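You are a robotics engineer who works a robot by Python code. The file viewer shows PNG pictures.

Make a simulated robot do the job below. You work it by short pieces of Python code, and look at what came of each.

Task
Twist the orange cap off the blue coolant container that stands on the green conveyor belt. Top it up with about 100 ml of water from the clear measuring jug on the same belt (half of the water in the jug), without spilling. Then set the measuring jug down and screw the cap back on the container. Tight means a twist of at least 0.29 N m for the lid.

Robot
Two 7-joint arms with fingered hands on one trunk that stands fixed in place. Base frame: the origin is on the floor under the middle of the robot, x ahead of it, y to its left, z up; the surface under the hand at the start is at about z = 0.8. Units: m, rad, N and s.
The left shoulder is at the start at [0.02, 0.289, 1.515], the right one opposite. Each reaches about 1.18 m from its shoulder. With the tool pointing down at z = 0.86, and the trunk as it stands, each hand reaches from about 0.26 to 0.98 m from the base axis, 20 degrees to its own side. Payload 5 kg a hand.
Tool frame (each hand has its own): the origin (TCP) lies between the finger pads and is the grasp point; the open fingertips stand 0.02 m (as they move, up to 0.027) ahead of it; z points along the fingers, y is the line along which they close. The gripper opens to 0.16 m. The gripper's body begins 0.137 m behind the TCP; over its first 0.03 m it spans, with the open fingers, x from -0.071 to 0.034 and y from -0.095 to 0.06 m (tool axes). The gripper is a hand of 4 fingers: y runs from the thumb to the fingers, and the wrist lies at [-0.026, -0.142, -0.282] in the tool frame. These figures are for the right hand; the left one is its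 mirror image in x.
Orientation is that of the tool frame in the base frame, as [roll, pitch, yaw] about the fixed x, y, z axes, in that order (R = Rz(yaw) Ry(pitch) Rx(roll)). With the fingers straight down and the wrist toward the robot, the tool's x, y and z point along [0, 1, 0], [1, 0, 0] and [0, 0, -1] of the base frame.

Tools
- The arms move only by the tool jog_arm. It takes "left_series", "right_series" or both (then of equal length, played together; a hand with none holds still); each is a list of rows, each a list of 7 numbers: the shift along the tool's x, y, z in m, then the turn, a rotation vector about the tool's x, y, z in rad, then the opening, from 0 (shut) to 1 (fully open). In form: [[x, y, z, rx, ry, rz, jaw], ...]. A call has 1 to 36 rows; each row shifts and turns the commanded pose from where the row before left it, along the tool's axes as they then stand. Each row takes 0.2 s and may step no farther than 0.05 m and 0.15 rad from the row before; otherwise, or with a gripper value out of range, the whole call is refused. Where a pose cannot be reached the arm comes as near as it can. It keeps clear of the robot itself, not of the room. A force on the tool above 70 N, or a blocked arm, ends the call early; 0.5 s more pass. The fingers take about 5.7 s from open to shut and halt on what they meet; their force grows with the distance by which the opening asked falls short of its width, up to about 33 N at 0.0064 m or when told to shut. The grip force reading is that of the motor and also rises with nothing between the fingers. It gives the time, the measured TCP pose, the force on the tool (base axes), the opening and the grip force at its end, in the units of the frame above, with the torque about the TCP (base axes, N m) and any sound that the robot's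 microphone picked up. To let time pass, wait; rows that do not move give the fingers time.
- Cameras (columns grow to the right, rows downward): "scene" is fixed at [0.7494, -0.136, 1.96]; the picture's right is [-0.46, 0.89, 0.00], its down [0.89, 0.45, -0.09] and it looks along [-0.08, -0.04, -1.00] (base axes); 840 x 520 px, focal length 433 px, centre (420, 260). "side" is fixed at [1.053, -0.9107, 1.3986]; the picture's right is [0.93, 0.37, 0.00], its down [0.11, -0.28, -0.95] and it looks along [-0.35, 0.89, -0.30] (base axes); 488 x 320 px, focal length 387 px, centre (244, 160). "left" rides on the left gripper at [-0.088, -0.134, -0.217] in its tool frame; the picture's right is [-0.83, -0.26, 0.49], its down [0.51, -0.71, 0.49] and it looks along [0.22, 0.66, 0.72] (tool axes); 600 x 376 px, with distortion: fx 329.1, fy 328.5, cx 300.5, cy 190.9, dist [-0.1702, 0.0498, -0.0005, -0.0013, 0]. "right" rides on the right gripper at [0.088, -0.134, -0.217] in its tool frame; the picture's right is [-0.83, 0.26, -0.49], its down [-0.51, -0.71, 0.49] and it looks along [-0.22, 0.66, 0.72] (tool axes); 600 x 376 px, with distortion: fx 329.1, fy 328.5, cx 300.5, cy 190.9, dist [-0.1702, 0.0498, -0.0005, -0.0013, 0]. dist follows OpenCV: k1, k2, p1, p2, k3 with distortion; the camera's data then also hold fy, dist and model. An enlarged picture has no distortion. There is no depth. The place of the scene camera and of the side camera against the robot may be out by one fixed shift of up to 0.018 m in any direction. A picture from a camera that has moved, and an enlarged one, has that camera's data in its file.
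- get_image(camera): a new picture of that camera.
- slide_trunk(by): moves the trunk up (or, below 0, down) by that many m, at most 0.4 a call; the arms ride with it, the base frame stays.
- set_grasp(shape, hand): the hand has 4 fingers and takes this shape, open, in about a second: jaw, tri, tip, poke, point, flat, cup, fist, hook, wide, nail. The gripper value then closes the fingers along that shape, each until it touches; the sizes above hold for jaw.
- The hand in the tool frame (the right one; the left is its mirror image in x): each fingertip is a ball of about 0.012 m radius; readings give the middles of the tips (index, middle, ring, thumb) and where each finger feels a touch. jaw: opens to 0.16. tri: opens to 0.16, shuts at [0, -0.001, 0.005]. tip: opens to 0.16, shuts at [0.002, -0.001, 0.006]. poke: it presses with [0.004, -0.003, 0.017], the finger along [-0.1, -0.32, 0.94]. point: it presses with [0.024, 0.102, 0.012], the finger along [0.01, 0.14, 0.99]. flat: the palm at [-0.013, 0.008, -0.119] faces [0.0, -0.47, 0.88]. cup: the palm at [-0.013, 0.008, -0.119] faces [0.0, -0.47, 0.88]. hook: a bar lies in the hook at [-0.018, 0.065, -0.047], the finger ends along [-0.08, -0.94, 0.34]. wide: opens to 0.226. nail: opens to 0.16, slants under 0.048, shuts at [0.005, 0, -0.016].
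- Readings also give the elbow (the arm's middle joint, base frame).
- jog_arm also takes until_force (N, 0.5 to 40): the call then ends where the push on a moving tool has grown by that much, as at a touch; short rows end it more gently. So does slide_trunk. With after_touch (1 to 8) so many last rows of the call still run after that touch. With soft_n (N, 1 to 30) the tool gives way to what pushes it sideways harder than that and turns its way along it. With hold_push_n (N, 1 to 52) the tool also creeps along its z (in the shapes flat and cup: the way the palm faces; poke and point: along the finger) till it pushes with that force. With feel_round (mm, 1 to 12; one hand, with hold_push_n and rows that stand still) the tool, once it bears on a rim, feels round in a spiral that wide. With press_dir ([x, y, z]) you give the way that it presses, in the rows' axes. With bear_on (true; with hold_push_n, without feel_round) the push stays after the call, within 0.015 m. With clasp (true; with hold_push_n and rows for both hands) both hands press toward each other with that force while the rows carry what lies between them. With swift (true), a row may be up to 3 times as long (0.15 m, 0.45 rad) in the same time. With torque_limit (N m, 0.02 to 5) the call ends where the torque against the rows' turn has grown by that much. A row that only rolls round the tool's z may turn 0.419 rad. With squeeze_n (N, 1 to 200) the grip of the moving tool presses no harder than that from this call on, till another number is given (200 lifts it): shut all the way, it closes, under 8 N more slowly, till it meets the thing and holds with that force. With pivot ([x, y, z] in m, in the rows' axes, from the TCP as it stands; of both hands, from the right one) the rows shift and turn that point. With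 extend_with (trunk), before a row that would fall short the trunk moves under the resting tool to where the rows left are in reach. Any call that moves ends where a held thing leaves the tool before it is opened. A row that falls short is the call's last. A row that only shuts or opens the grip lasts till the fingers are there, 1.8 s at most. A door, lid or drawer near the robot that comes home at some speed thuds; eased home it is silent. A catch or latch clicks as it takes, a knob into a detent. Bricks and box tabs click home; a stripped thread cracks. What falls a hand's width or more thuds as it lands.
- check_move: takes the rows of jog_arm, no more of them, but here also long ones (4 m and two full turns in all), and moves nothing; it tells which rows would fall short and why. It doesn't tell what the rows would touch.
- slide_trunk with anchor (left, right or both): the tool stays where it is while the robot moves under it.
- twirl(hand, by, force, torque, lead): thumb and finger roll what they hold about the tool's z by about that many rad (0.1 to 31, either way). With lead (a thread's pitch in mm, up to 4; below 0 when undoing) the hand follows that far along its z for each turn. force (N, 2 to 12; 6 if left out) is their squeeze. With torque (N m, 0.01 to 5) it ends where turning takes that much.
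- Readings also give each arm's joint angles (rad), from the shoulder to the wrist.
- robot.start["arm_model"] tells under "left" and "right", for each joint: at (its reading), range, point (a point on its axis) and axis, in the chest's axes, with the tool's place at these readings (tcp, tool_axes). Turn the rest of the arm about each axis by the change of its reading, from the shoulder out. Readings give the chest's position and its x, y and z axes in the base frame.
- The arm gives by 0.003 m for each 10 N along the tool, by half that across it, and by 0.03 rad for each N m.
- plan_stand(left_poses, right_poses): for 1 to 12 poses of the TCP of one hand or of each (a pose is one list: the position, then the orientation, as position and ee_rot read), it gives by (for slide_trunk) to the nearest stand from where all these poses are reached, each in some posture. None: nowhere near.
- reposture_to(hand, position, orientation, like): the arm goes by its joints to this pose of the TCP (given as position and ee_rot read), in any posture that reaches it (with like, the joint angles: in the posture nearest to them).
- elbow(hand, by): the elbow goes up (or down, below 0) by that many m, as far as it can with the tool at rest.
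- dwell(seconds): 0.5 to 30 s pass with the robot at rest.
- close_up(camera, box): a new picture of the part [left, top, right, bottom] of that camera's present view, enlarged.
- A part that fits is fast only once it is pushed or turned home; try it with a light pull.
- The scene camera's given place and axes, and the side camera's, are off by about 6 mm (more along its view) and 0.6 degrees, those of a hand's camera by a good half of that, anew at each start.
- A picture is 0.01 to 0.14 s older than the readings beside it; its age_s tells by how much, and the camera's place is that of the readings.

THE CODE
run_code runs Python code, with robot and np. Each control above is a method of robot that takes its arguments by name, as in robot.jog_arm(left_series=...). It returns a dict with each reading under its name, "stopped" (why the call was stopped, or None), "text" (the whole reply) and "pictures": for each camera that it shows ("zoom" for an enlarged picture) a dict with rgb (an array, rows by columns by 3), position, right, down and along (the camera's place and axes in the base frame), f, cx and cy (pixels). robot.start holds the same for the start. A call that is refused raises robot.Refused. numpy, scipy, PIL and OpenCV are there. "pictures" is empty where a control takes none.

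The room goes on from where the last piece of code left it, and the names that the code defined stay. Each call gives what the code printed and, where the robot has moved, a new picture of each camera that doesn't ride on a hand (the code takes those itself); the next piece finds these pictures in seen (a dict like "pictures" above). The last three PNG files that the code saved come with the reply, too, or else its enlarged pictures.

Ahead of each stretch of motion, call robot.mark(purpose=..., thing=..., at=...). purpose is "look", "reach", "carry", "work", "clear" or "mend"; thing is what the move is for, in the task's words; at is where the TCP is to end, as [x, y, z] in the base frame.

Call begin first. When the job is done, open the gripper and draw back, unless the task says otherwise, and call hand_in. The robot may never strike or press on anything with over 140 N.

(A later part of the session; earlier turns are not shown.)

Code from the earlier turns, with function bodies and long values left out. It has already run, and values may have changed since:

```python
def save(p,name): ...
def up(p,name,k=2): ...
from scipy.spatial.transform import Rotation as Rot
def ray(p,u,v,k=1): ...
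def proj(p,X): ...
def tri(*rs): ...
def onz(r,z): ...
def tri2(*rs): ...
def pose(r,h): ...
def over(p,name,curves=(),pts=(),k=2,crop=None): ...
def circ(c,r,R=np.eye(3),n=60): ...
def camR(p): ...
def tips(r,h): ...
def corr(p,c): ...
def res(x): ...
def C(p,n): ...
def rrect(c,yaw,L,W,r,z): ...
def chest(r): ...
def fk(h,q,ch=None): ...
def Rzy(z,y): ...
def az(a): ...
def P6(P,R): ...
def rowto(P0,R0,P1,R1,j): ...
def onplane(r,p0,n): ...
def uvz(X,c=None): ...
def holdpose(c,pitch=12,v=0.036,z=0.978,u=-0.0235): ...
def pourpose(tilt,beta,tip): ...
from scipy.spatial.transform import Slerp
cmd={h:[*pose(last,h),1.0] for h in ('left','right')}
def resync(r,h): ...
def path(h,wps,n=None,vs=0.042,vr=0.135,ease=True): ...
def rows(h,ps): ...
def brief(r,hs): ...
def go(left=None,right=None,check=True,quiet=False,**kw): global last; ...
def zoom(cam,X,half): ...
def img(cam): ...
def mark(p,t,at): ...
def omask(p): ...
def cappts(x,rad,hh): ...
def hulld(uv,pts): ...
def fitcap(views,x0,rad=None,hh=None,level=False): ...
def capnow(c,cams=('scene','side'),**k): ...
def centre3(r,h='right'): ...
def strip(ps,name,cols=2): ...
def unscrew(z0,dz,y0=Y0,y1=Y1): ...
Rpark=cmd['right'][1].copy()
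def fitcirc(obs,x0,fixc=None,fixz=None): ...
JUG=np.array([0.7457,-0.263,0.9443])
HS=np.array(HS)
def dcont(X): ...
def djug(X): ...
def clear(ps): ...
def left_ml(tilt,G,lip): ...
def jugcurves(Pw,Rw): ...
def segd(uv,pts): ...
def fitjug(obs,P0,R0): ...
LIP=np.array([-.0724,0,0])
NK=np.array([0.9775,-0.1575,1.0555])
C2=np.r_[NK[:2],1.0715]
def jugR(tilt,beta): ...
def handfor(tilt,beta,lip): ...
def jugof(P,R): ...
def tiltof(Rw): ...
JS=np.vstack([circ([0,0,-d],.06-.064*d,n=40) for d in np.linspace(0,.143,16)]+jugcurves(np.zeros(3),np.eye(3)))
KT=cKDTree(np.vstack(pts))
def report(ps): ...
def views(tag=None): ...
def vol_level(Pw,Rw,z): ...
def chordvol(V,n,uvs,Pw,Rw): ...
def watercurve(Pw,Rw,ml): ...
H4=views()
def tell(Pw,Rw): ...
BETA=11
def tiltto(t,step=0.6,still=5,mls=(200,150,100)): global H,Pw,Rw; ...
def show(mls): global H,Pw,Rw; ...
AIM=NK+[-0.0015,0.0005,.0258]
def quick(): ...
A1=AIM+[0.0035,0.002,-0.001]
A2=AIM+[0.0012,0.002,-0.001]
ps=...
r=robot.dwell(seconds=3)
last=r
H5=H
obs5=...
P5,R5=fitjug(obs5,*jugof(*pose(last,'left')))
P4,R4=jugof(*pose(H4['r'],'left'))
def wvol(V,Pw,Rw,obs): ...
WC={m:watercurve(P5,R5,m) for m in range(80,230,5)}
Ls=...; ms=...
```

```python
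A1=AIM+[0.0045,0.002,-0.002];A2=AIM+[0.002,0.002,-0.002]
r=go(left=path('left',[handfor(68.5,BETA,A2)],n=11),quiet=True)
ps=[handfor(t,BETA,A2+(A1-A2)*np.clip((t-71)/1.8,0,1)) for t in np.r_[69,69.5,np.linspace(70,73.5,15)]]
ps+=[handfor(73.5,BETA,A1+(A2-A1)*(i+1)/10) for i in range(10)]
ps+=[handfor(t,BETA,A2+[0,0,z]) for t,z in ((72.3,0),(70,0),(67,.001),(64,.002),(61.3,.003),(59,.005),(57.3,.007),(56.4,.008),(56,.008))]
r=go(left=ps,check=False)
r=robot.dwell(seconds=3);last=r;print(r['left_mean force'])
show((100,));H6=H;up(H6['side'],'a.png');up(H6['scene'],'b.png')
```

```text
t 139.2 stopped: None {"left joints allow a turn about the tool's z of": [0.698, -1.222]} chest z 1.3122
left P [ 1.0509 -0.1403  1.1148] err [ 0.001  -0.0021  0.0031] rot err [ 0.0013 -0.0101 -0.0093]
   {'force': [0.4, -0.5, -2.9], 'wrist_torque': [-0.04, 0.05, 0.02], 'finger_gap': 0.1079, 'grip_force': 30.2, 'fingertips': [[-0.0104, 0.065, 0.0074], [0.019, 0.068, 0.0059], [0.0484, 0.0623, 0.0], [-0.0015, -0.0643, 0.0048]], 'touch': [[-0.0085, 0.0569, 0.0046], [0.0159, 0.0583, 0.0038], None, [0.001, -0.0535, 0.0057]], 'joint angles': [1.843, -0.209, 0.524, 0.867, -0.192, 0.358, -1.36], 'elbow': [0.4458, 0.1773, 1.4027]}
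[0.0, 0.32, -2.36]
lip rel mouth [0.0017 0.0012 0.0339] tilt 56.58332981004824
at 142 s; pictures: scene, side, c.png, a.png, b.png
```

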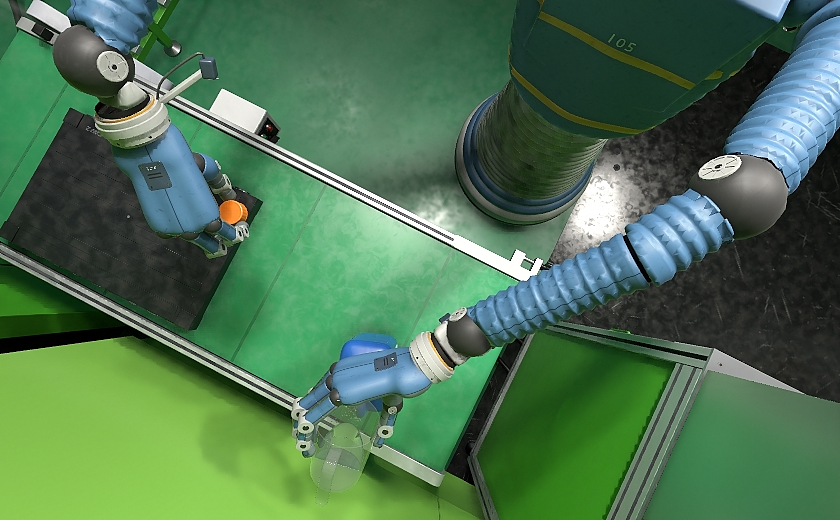

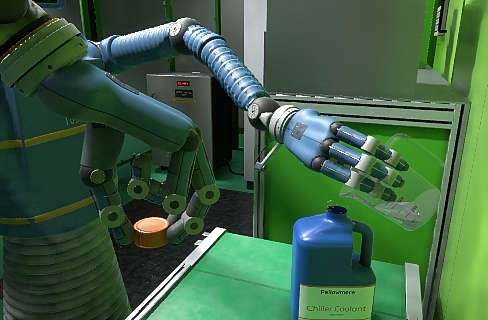

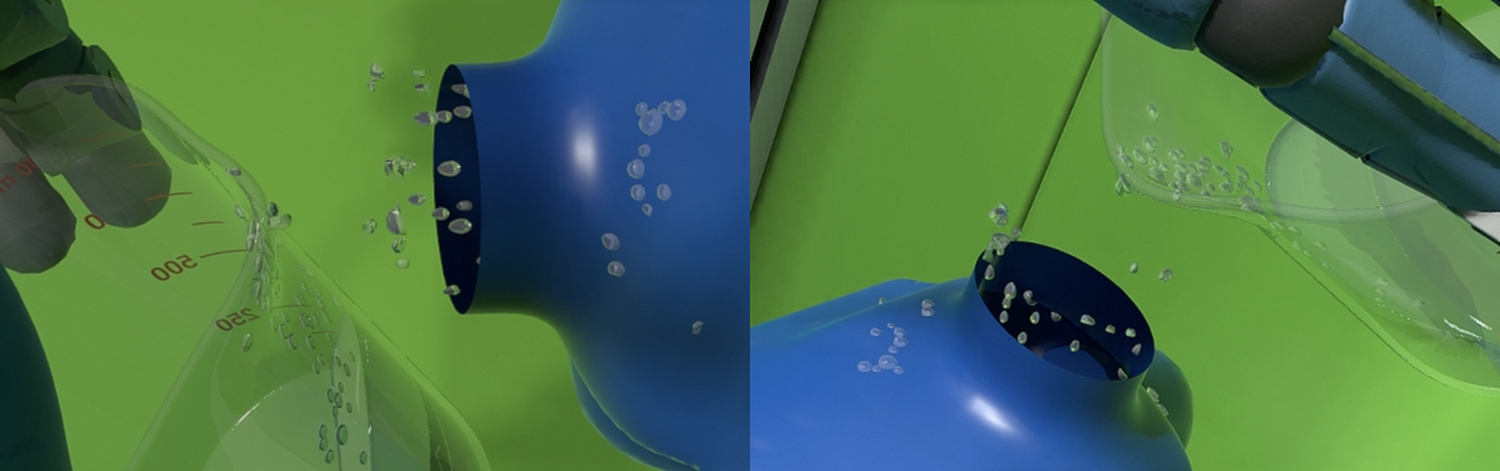

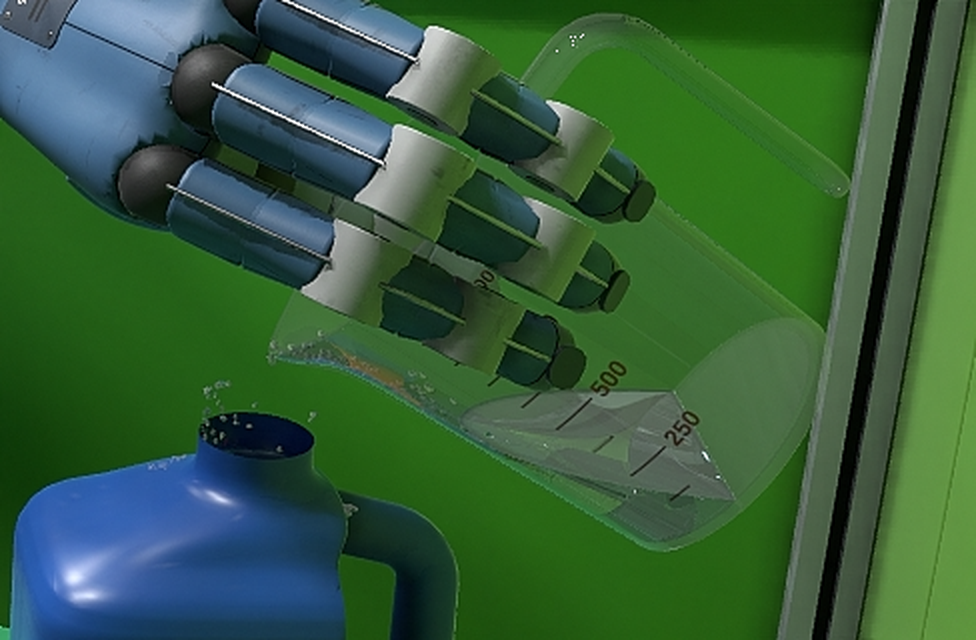

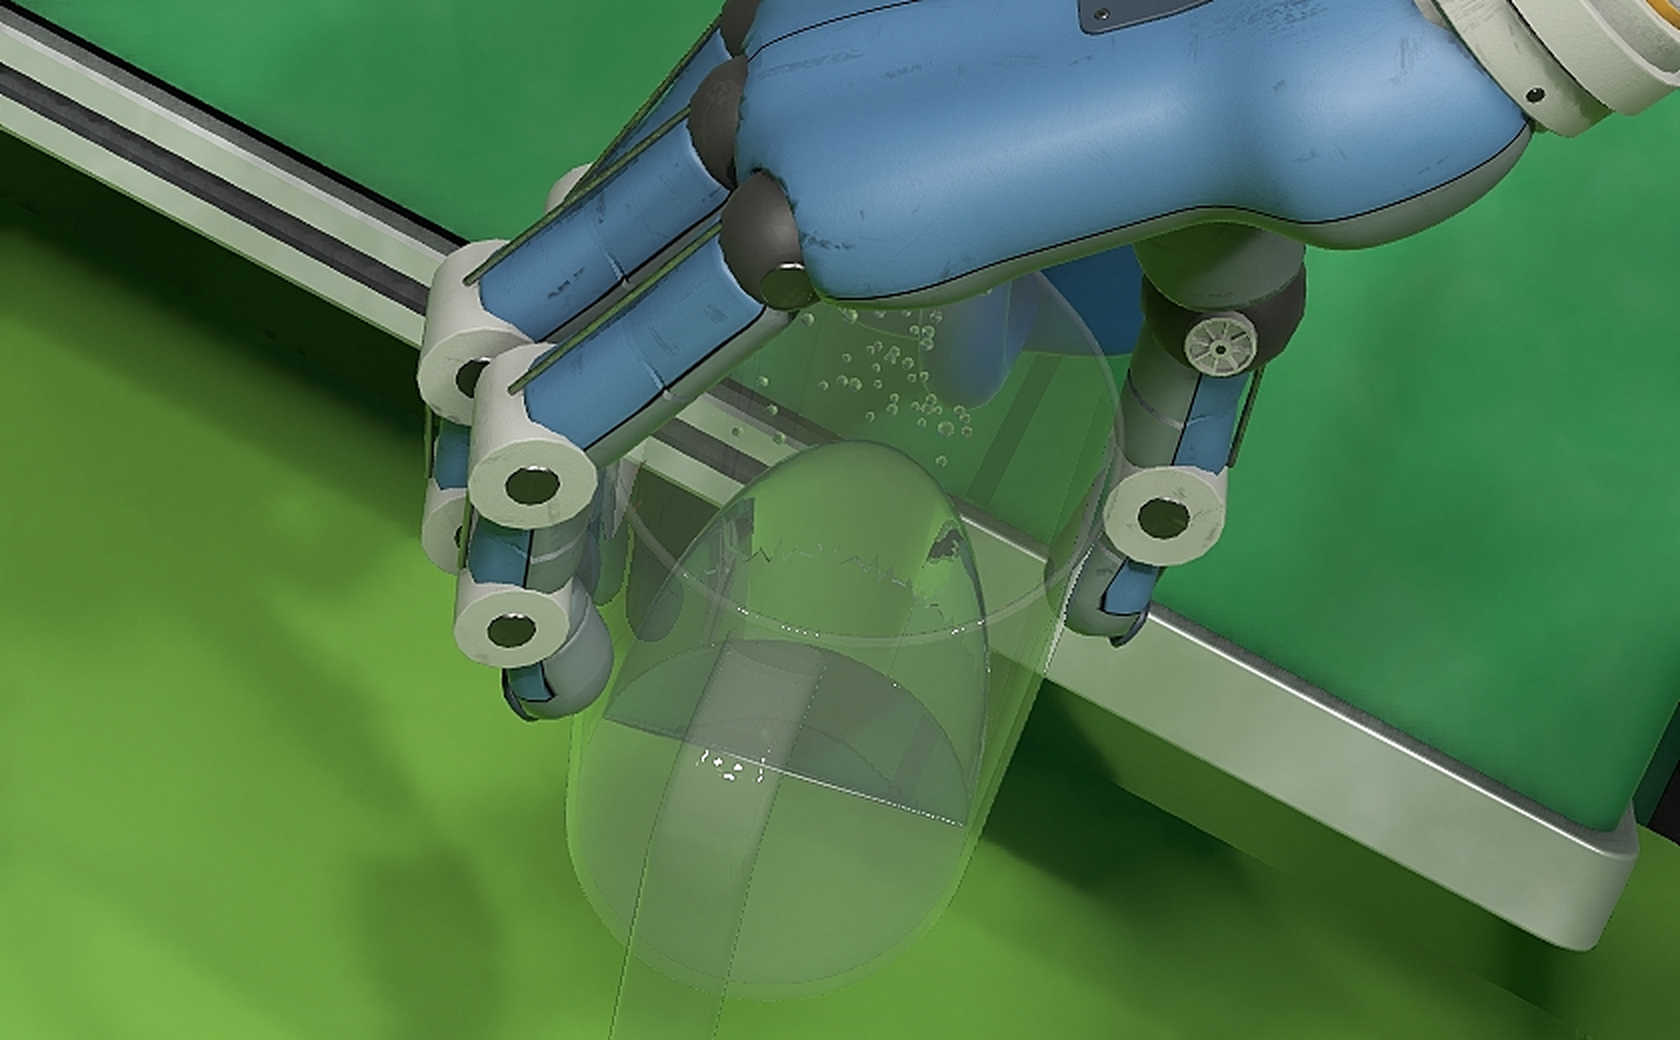

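```python
P6_,R6_=jugof(*pose(last,'left'))
q=C(H6['scene'],'scene');A,B,Cc=[onz(ray(q,*p,2),1.066) for p in ((872,442),(604,717),(963,826))];Ln=np.linalg.norm(np.cross(A-B,Cc-B))/np.linalg.norm(Cc-B);print('left ml',np.interp(Ln,Ls,ms)*200/185.4)
def upright(h): return handfor(0,1,JUG+jugR(0,1)@LIP+[0,0,h])
mark('carry','clear measuring jug',upright(0)[0])
ps=path('left',[handfor(47,10,[0.93,-0.195,1.15]),handfor(38,6,[0.80,-0.238,1.175]),handfor(10,1,[0.685,-0.264,1.07]),upright(.012)],vs=.026,vr=.07);print(len(ps));report(ps[::2])
assert min(KT.query(jugof(P,R)[0]+JS@jugof(P,R)[1].T)[0].min() for P,R,_ in ps)>0.02
r=go(left=ps)
Pw,Rw=jugof(*pose(last,'left'));H7={}
for n,f in (('left','a.png'),('right','b.png'),('side','c.png')):
    z=zoom(n,JUG-[0,0,.04],.11);H7[n]=z;over(C(z,n),f,jugcurves(Pw,Rw))
```

```text
left ml 95.12588033239115
23
lip [ 0.9736 -0.16    1.0961] tilt 55.0 jugclr 0.029 handclr 0.064 xmax 1.160 reach 0.813
lip [ 0.9479 -0.1832  1.1358] tilt 50.0 jugclr 0.039 handclr 0.078 xmax 1.137 reach 0.806
lip [ 0.9105 -0.2042  1.156 ] tilt 45.4 jugclr 0.031 handclr 0.079 xmax 1.104 reach 0.792
lip [ 0.8601 -0.2216  1.1665] tilt 42.1 jugclr 0.024 handclr 0.092 xmax 1.057 reach 0.765
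lip [ 0.8104 -0.2353  1.1738] tilt 38.8 jugclr 0.047 handclr 0.114 xmax 1.009 reach 0.738
lip [ 0.7703 -0.2457  1.1732] tilt 32.5 jugclr 0.062 handclr 0.127 xmax 0.970 reach 0.728
lip [ 0.7324 -0.2553  1.1484] tilt 25.1 jugclr 0.053 handclr 0.129 xmax 0.931 reach 0.723
lip [ 0.702  -0.2622  1.1101] tilt 17.7 jugclr 0.056 handclr 0.130 xmax 0.895 reach 0.724
lip [ 0.6853 -0.2641  1.0713] tilt 10.3 jugclr 0.058 handclr 0.135 xmax 0.870 reach 0.737
lip [ 0.677  -0.2642  1.0301] tilt 6.2 jugclr 0.070 handclr 0.130 xmax 0.855 reach 0.745
lip [ 0.6728 -0.2643  0.9836] tilt 2.2 jugclr 0.080 handclr 0.128 xmax 0.844 reach 0.760
code40:6: RuntimeWarning: invalid value encountered in arccos
  def tiltof(Rw): return np.degrees(np.arccos(Rw[2,2]))
lip [ 0.6733 -0.2643  0.9563] tilt nan jugclr 0.083 handclr 0.119 xmax 0.841 reach 0.772
t 148.5 stopped: None {"left joints allow a turn about the tool's z of": [0.524, -0.349]} chest z 1.3127
left P [ 0.7381 -0.2612  0.9087] err [ 0.0033 -0.0008 -0.    ] rot err [ 0.0006 -0.0126 -0.0054]
   {'force': [0.4, -1.2, -3.1], 'wrist_torque': [0.0, 0.09, -0.02], 'finger_gap': 0.1079, 'grip_force': 30.1, 'fingertips': [[-0.0104, 0.065, 0.0074], [0.019, 0.068, 0.0059], [0.0484, 0.0623, 0.0], [-0.0006, -0.0641, 0.0055]], 'touch': [[-0.009, 0.0567, 0.0055], [0.0159, 0.0591, 0.0046], None, [0.0027, -0.0538, 0.006]], 'joint angles': [1.876, -0.258, 0.611, 1.117, 0.155, -0.236, -1.19], 'elbow': [0.4353, 0.155, 1.4154]}
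at 148 s; pictures: scene, side, a.png, b.png, c.png
```

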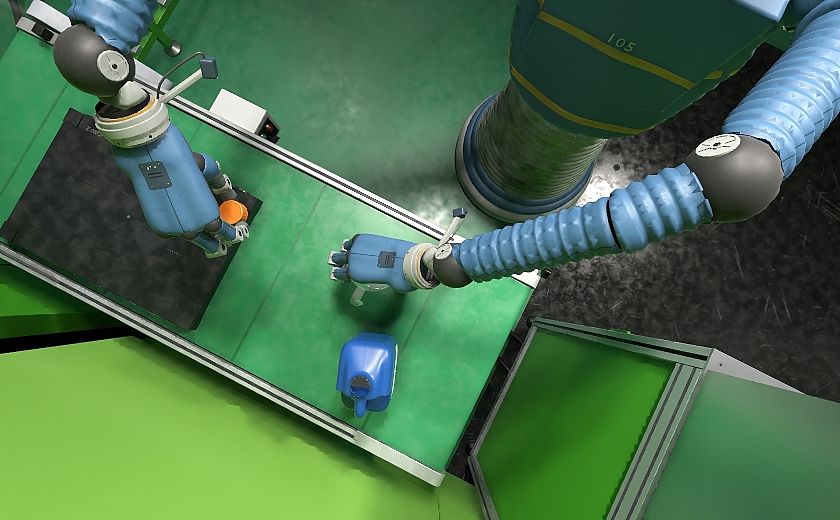

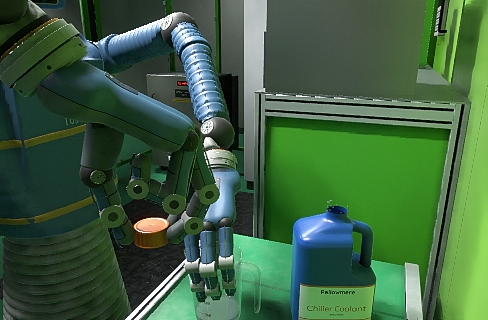

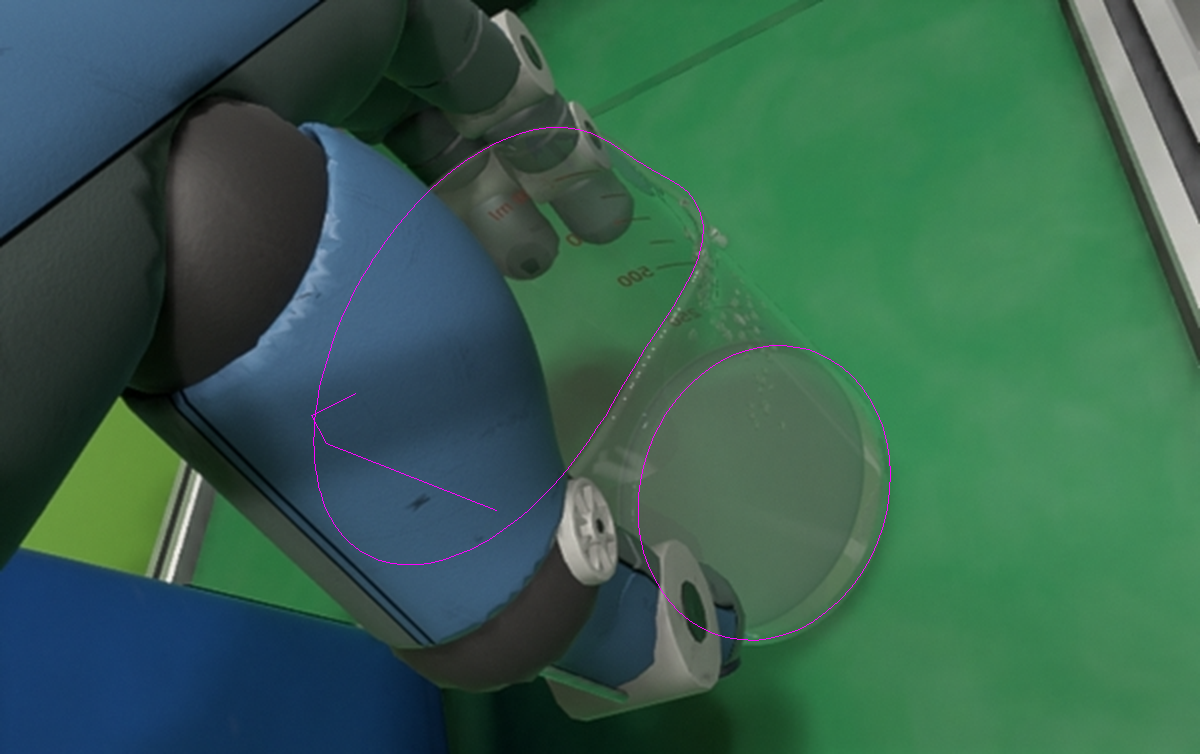

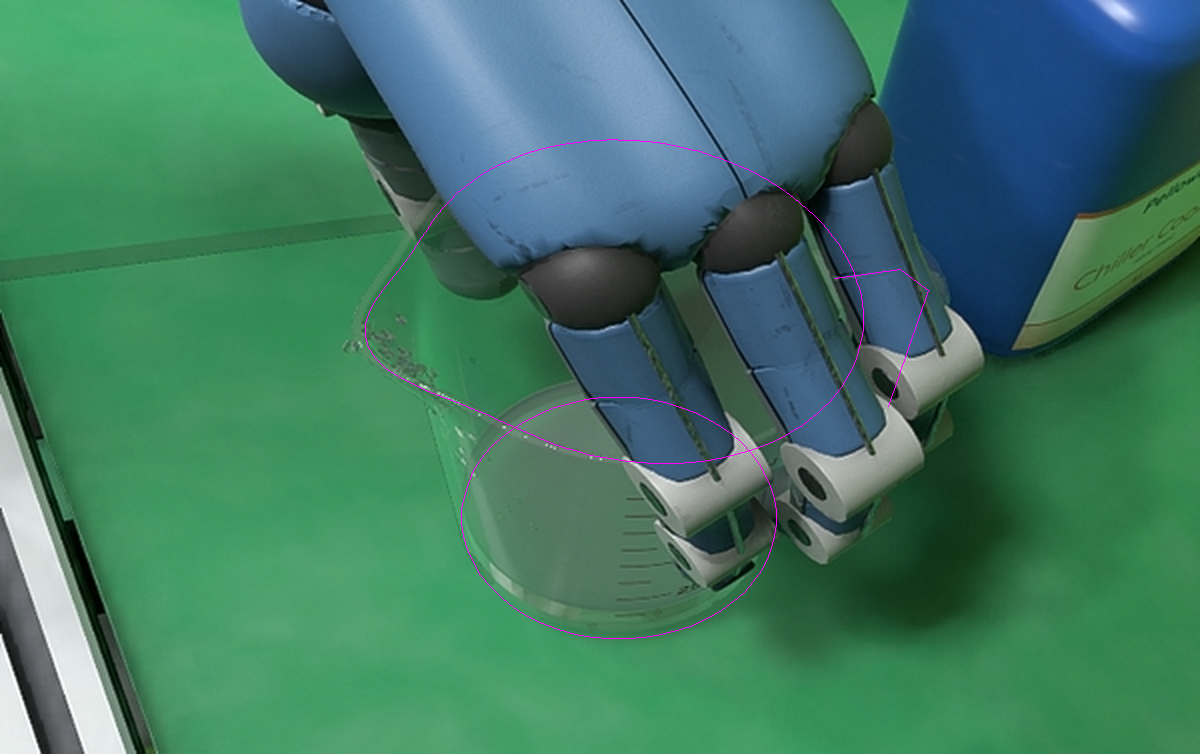

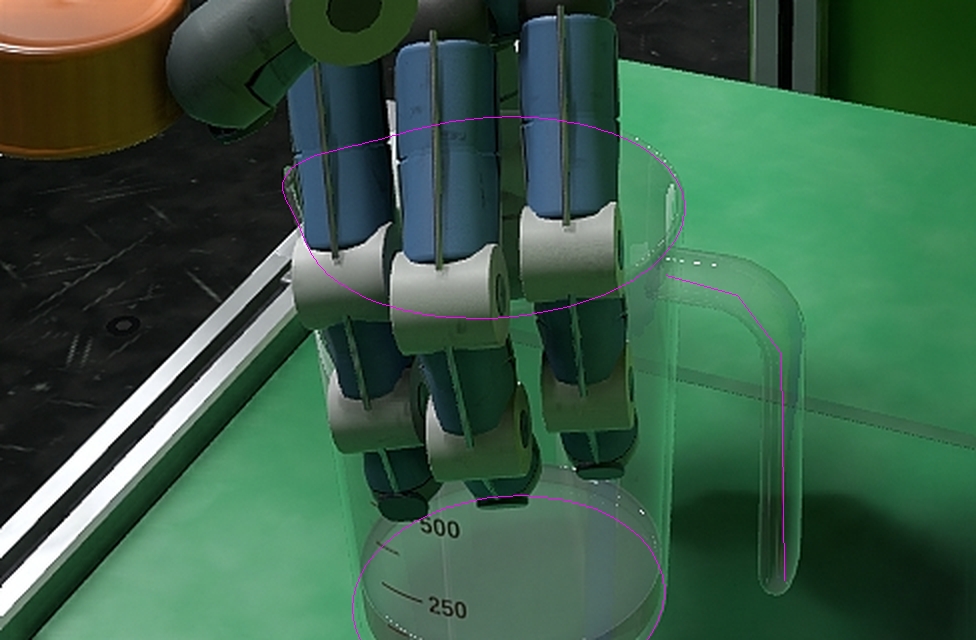

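```python
P,R,_=cmd['left'];R=Rot.from_rotvec([0,.01,0]).as_matrix()@R
r=go(left=[(P-[0,0,z],R,0.0) for z in (.003,.006,.008,.0095,.011,.012,.013,.014,.015,.016,.017)],until_force=3)
Pw,Rw=jugof(*pose(last,'left'));print(Pw,tiltof(Rw))
```

```text
t 150.8 stopped: stopped in row 9 (left hand): the force on the tool changed by as much as was asked; the commanded pose now lies on the row's line, as far along as the tool got {"left joints allow a turn about the tool's z of": [0.524, -0.349], 'stopped in row 9 (left hand)': "the force on the tool changed by as much as was asked; the commanded pose now lies on the row's line, as far along as the tool got"} chest z 1.3133
left P [ 0.7357 -0.2617  0.8973] err [ 0.0009 -0.0013  0.0056] rot err [ 0.0009 -0.01   -0.0069]
   {'force': [0.3, -0.8, -2.9], 'wrist_torque': [0.02, 0.01, 0.03], 'finger_gap': 0.1075, 'grip_force': 30.0, 'fingertips': [[-0.0105, 0.065, 0.0064], [0.019, 0.068, 0.0059], [0.0484, 0.0623, 0.0], [0.0009, -0.0637, 0.0049]], 'touch': [[-0.0085, 0.0564, 0.0066], [0.0161, 0.0588, 0.0029], None, [0.0023, -0.0535, 0.0063]], 'joint angles': [1.855, -0.267, 0.595, 1.094, 0.206, -0.246, -1.234], 'elbow': [0.4359, 0.152, 1.4076]}
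[ 0.7466 -0.2644  0.9449] 0.0553510403209708
at 151 s; pictures: scene, side
```

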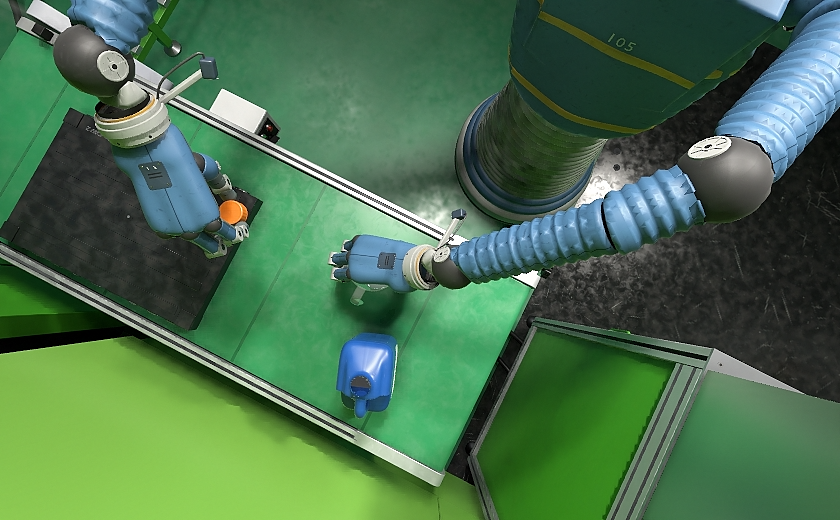

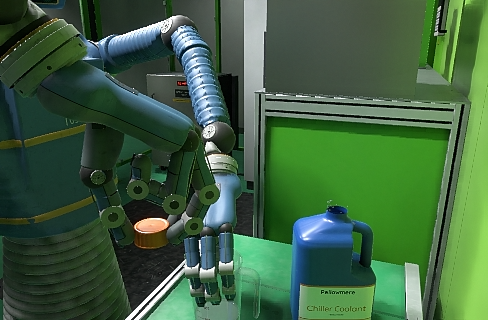

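```python
P,R,_=cmd['left'];P=P-[0,0,.001]
mark('clear','clear measuring jug',P+[0,0,.088])
ps=[(P,R,0.0),(P,R,0.95)]+[(P+[0,0,z],R,1.0) for z in (.004,.014,.03,.05,.068,.082,.088)]
r=go(left=ps)
r=robot.set_grasp(shape='tri',hand='left');last=r
zj=zoom('right',JUG-[0,0,.06],.12);zn=zoom('scene',C2-[0,0,.1],.16)
over(C(zj,'right'),'a.png',[circ([.7466,-.2644,.8053+.0133],.0494)]);up(zn,'b.png')
zq=zoom('right',np.array([.74,-.3,.82]),.045);up(zq,'c.png')
```

```text
t 154.2 stopped: None {"left joints allow a turn about the tool's z of": [0.524, -0.349]} chest z 1.3134
left P [ 0.7374 -0.2617  0.9826] err [ 0.0017  0.     -0.0017] rot err [-0.0012  0.0007 -0.0011]
   {'force': [0.5, -0.5, 0.1], 'wrist_torque': [0.02, 0.01, -0.03], 'finger_gap': 0.1498, 'grip_force': 0.1, 'fingertips': [[-0.0097, 0.0914, 0.0048], [0.0184, 0.0917, 0.0063], [0.0485, 0.0928, 0.0003], [-0.0005, -0.0934, 0.0028]], 'joint angles': [2.011, -0.258, 0.606, 1.152, 0.216, -0.314, -1.159], 'elbow': [0.4206, 0.1552, 1.4694]}
at 157 s; pictures: scene, side, a.png, b.png, c.png
```

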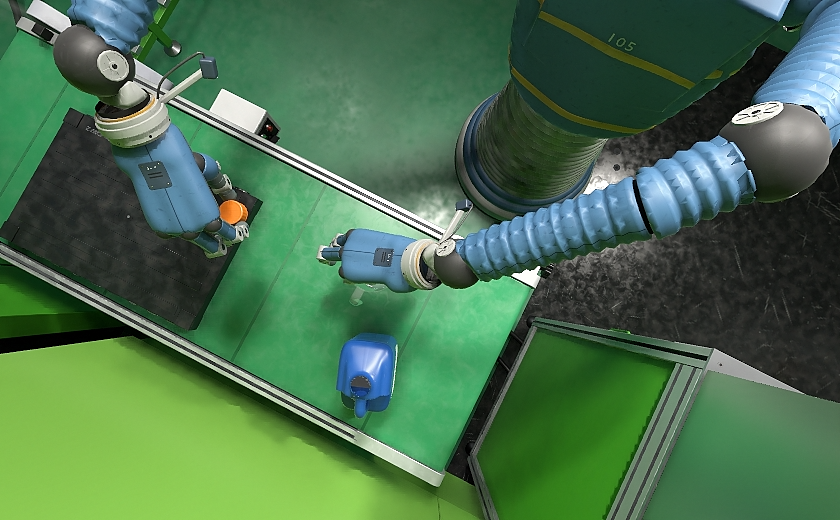

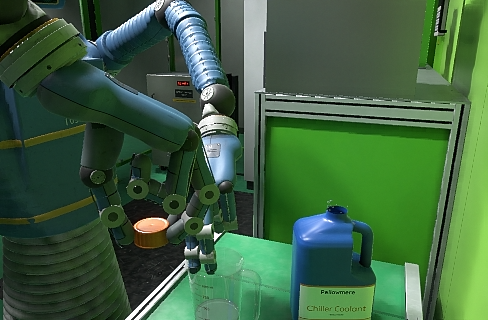

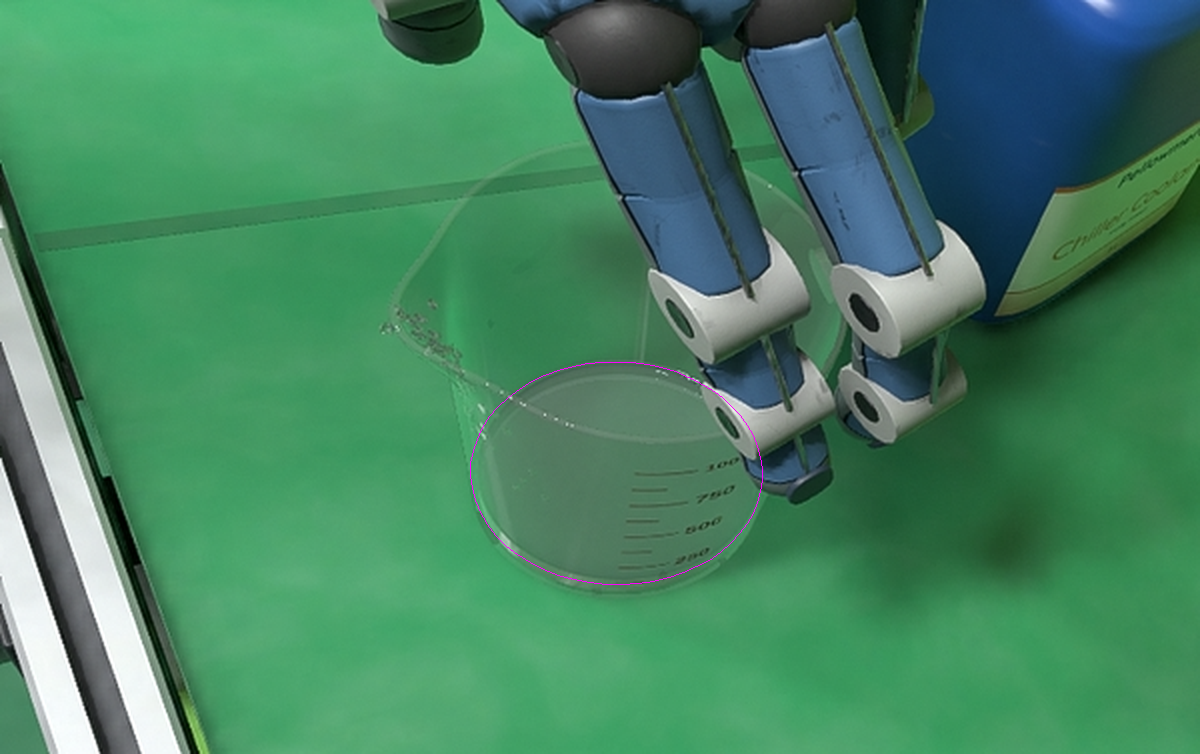

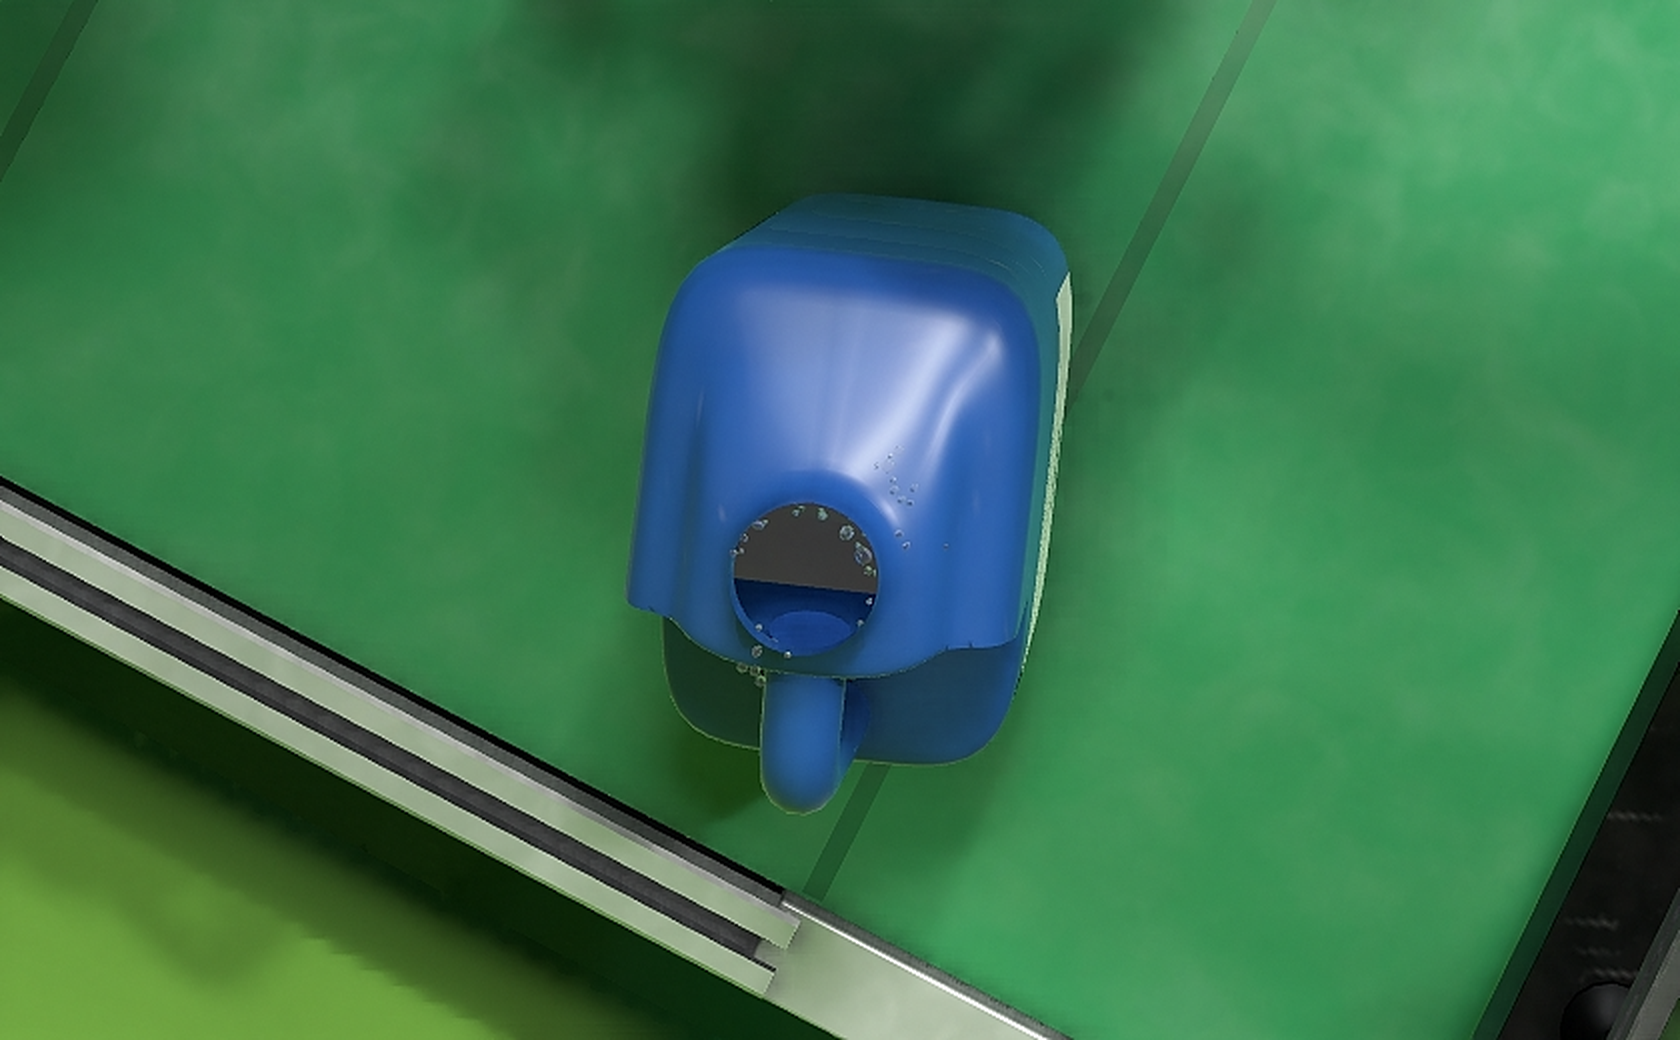

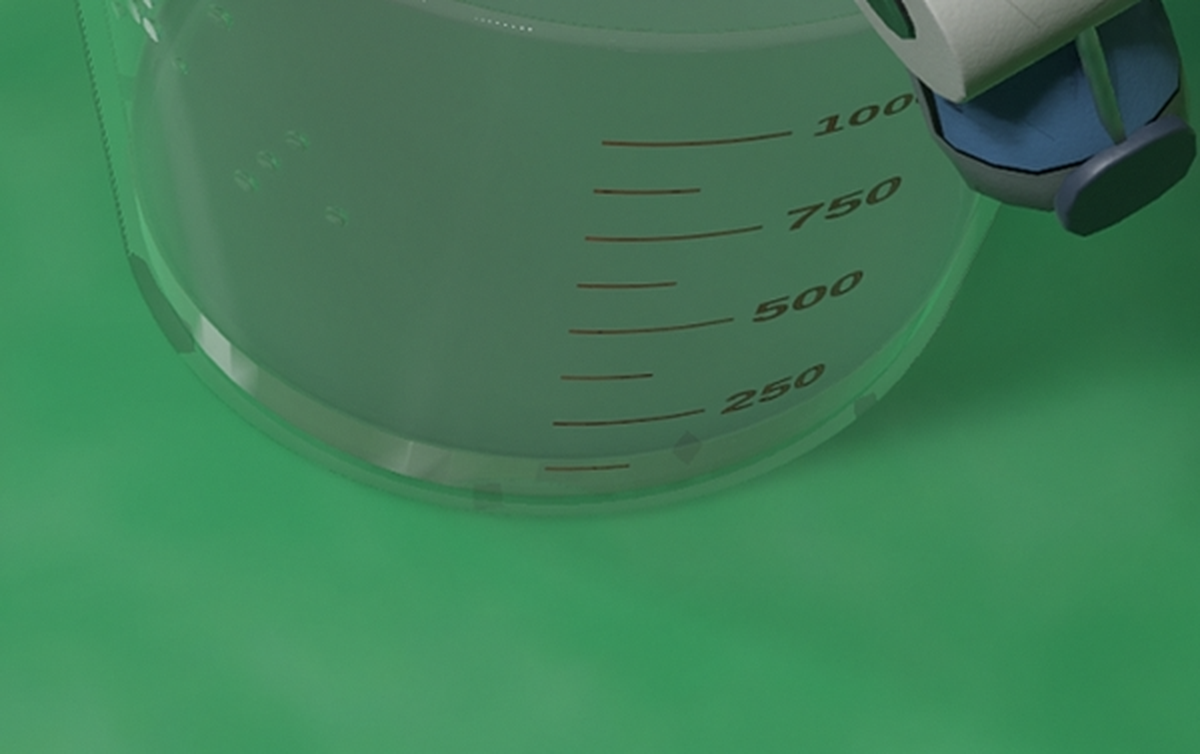

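```python
q=C(zn,'scene');a,b,c,d=[onz(ray(q,*uv,2),1.005) for uv in [(651,385),(627,597),(1040,410),(1016,632)]]
y1,y2=np.arctan2(*(b-a)[[1,0]]),np.arctan2(*(d-c)[[1,0]]);print(np.degrees([y1,y2]),onz(ray(q,806,579,2),1.0555))
yawC=(y1+y2)/2;uC=np.array([np.cos(yawC),np.sin(yawC),0]);vC=np.array([-uC[1],uC[0],0])
resync(last,'left');P,R,_=cmd['left']
Ph,Rh=holdpose(C2,pitch=7,u=-0.0295,v=0.027,z=0.980)
w=np.array([0.742,-0.085,1.03]);Rm=Slerp([0,1],Rot.from_matrix([R,Rh]))(0.5).as_matrix()
pl_=path('left',[(w,Rm,1.0),(Ph+0.075*vC+[0,0,.012],Rh,0.87)]);cl=clear(pl_);print(cl)
save_cmd=list(cmd['left']);cmd['left']=list(pl_[-1]);pl_+=path('left',[(Ph,Rh,0.83)],n=6);cmd['left']=save_cmd
assert cl.min()>0.012
n=len(pl_);print(n)
Pup=np.r_[NK[:2],1.103]
pr_=path('right',[(Pup+[-.035,-.06,.015],Rpark,0.0),(Pup,Rpark,0.0)]);pr_=[tuple(cmd['right'])]*(n-len(pr_))+pr_
HSr=HS*[-1,1,1,1]
print([round(float((np.linalg.norm((a[0]+HS[:,:3]@a[1].T)[:,None]-(b[0]+HSr[:,:3]@b[1].T)[None],axis=2)-HS[:,3][:,None]-HS[:,3][None]).min()),2) for a,b in zip(pl_,pr_)])
mark('reach','blue coolant container',Ph)
r=go(left=pl_,right=pr_)
print([uvz(t,C2) for t in tips(r,'left')])
```

```text
[21.2032 20.8931] [ 0.9772 -0.1573  1.0555]
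[[0.1126 0.0944 0.0763 0.0605 0.0474 0.0368 0.0284 0.031  0.0369 0.0412 0.0411 0.0405 0.0395 0.036  0.0305 0.0263 0.0239 0.0227]
 [0.0376 0.047  0.0599 0.0722 0.0845 0.0999 0.1143 0.1278 0.1382 0.147  0.1444 0.1337 0.1224 0.1123 0.1055 0.1039 0.1068 0.1095]]
24
[0.13, 0.15, 0.18, 0.21, 0.23, 0.26, 0.28, 0.29, 0.31, 0.32, 0.33, 0.34, 0.34, 0.33, 0.31, 0.28, 0.24, 0.22, 0.2, 0.16, 0.12, 0.09, 0.08, 0.07]
t 162.7 stopped: None {"left joints allow a turn about the tool's z of": [0.698, -1.745], "right joints allow a turn about the tool's z of": [1.396, 0.0]} chest z 1.3131
left P [ 0.9394 -0.1411  0.9801] err [-0.0009  0.0018  0.0001] rot err [0.0064 0.0017 0.0004]
   {'force': [-1.0, 0.9, 0.0], 'wrist_torque': [-0.03, 0.03, 0.07], 'finger_gap': 0.1347, 'grip_force': 0.2, 'fingertips': [[-0.014, 0.0781, 0.0075], [0.0162, 0.0793, 0.0056], [0.045, -0.011, -0.0868], [-0.0009, -0.0798, 0.0055]], 'touch': [[-0.0217, 0.085, 0.0186], None, None, None], 'joint angles': [0.784, 0.091, 2.313, 1.061, -0.012, 0.152, -1.04], 'elbow': [0.3524, 0.3021, 1.0155]}
right P [ 0.9777 -0.1569  1.1057] err [0.0002 0.0006 0.0027] rot err [-0.003   0.0073  0.0044]
   {'force': [1.0, -0.4, -0.3], 'wrist_torque': [0.0, 0.03, -0.02], 'finger_gap': 0.0377, 'grip_force': 22.0, 'fingertips': [[0.0158, 0.0298, 0.0059], [-0.0153, 0.0294, 0.0062], [-0.0461, -0.0067, -0.1032], [0.0002, -0.0335, 0.0043]], 'touch': [[0.0108, 0.0208, 0.0064], [-0.0101, 0.0212, 0.0064], None, [0.0025, -0.0231, 0.004]], 'joint angles': [1.805, 0.129, 0.864, 0.436, -0.541, -0.951, -0.559], 'elbow': [0.4593, -0.321, 1.3958]}
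[array([0.0484, 0.0198, 0.9931]), array([0.0496, 0.0255, 0.9634]), array([-0.0407,  0.1208,  0.9466]), array([-0.1095,  0.0234,  0.9802])]
at 163 s; pictures: scene, side
```

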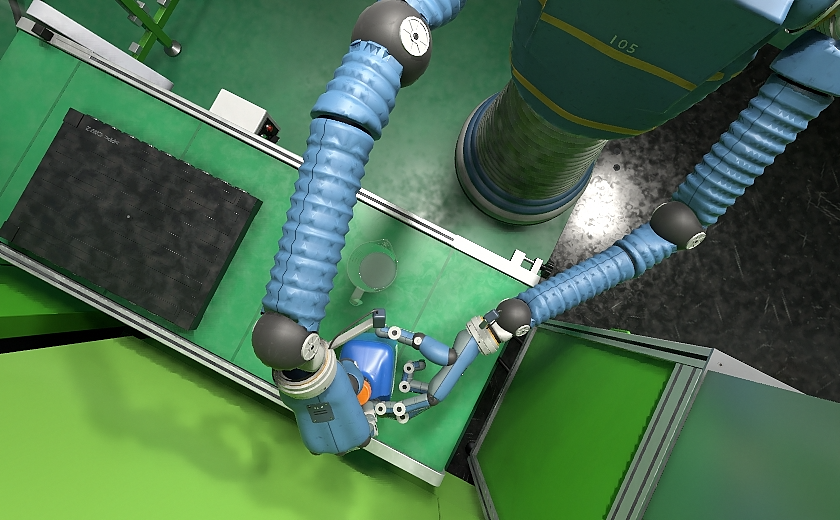

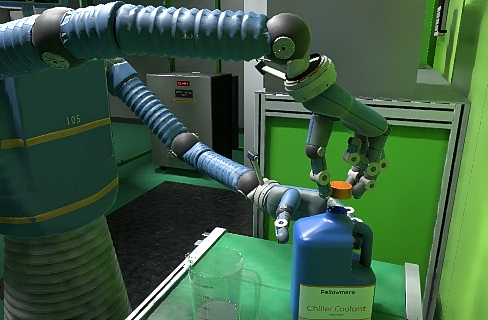

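```python
r=go(left=[(Ph,Rh,0.0)]*3,squeeze_n=20);brief(r,['right'])
def capviews():
    V={'r':last}
    for n,f in (('side','a.png'),('left','b.png'),('right','c.png')): V[n]=zoom(n,C2+[0,0,.005],.05);up(V[n],f)
    return V
K1=capviews()
```

```text
t 165.3 stopped: None {"left joints allow a turn about the tool's z of": [0.698, -1.745]} chest z 1.3131
left P [ 0.9414 -0.1432  0.9787] err [ 0.0011 -0.0003 -0.0013] rot err [ 0.0079  0.0007 -0.0007]
   {'force': [1.1, -0.7, 0.2], 'mean force': [0.36, -0.12, -0.05], 'wrist_torque': [0.05, -0.02, -0.02], 'finger_gap': 0.1066, 'grip_force': 20.2, 'fingertips': [[-0.0152, 0.0643, 0.0063], [0.0152, 0.062, 0.0063], [0.0446, -0.0087, -0.1013], [0.0, -0.0696, 0.0051]], 'touch': [[-0.0158, 0.0548, 0.0075], [0.0144, 0.0531, 0.0056], None, [0.0002, -0.0576, 0.0047]], 'joint angles': [0.787, 0.089, 2.309, 1.054, -0.01, 0.148, -1.038], 'elbow': [0.355, 0.3034, 1.0132]}
t 165.3 stopped: None {"left joints allow a turn about the tool's z of": [0.698, -1.745]} chest z 1.3131
right P [ 0.9778 -0.1571  1.1054] err [0.0003 0.0004 0.0024] rot err [-0.0034  0.0045  0.0044]
   {'force': [0.1, 0.8, -0.7], 'mean force': [0.13, -0.07, -0.03], 'wrist_torque': [-0.02, 0.0, -0.01], 'finger_gap': 0.0385, 'grip_force': 15.7, 'fingertips': [[0.015, 0.0298, 0.0058], [-0.0151, 0.0294, 0.0053], [-0.0461, -0.0067, -0.1032], [0.0006, -0.0352, 0.0046]], 'touch': [[0.011, 0.0218, 0.0062], [-0.0099, 0.0212, 0.0053], None, [0.0021, -0.0237, 0.0038]], 'joint angles': [1.812, 0.134, 0.862, 0.456, -0.543, -0.941, -0.553], 'elbow': [0.4604, -0.327, 1.3992]}
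at 165 s; pictures: scene, side, a.png, b.png, c.png
```

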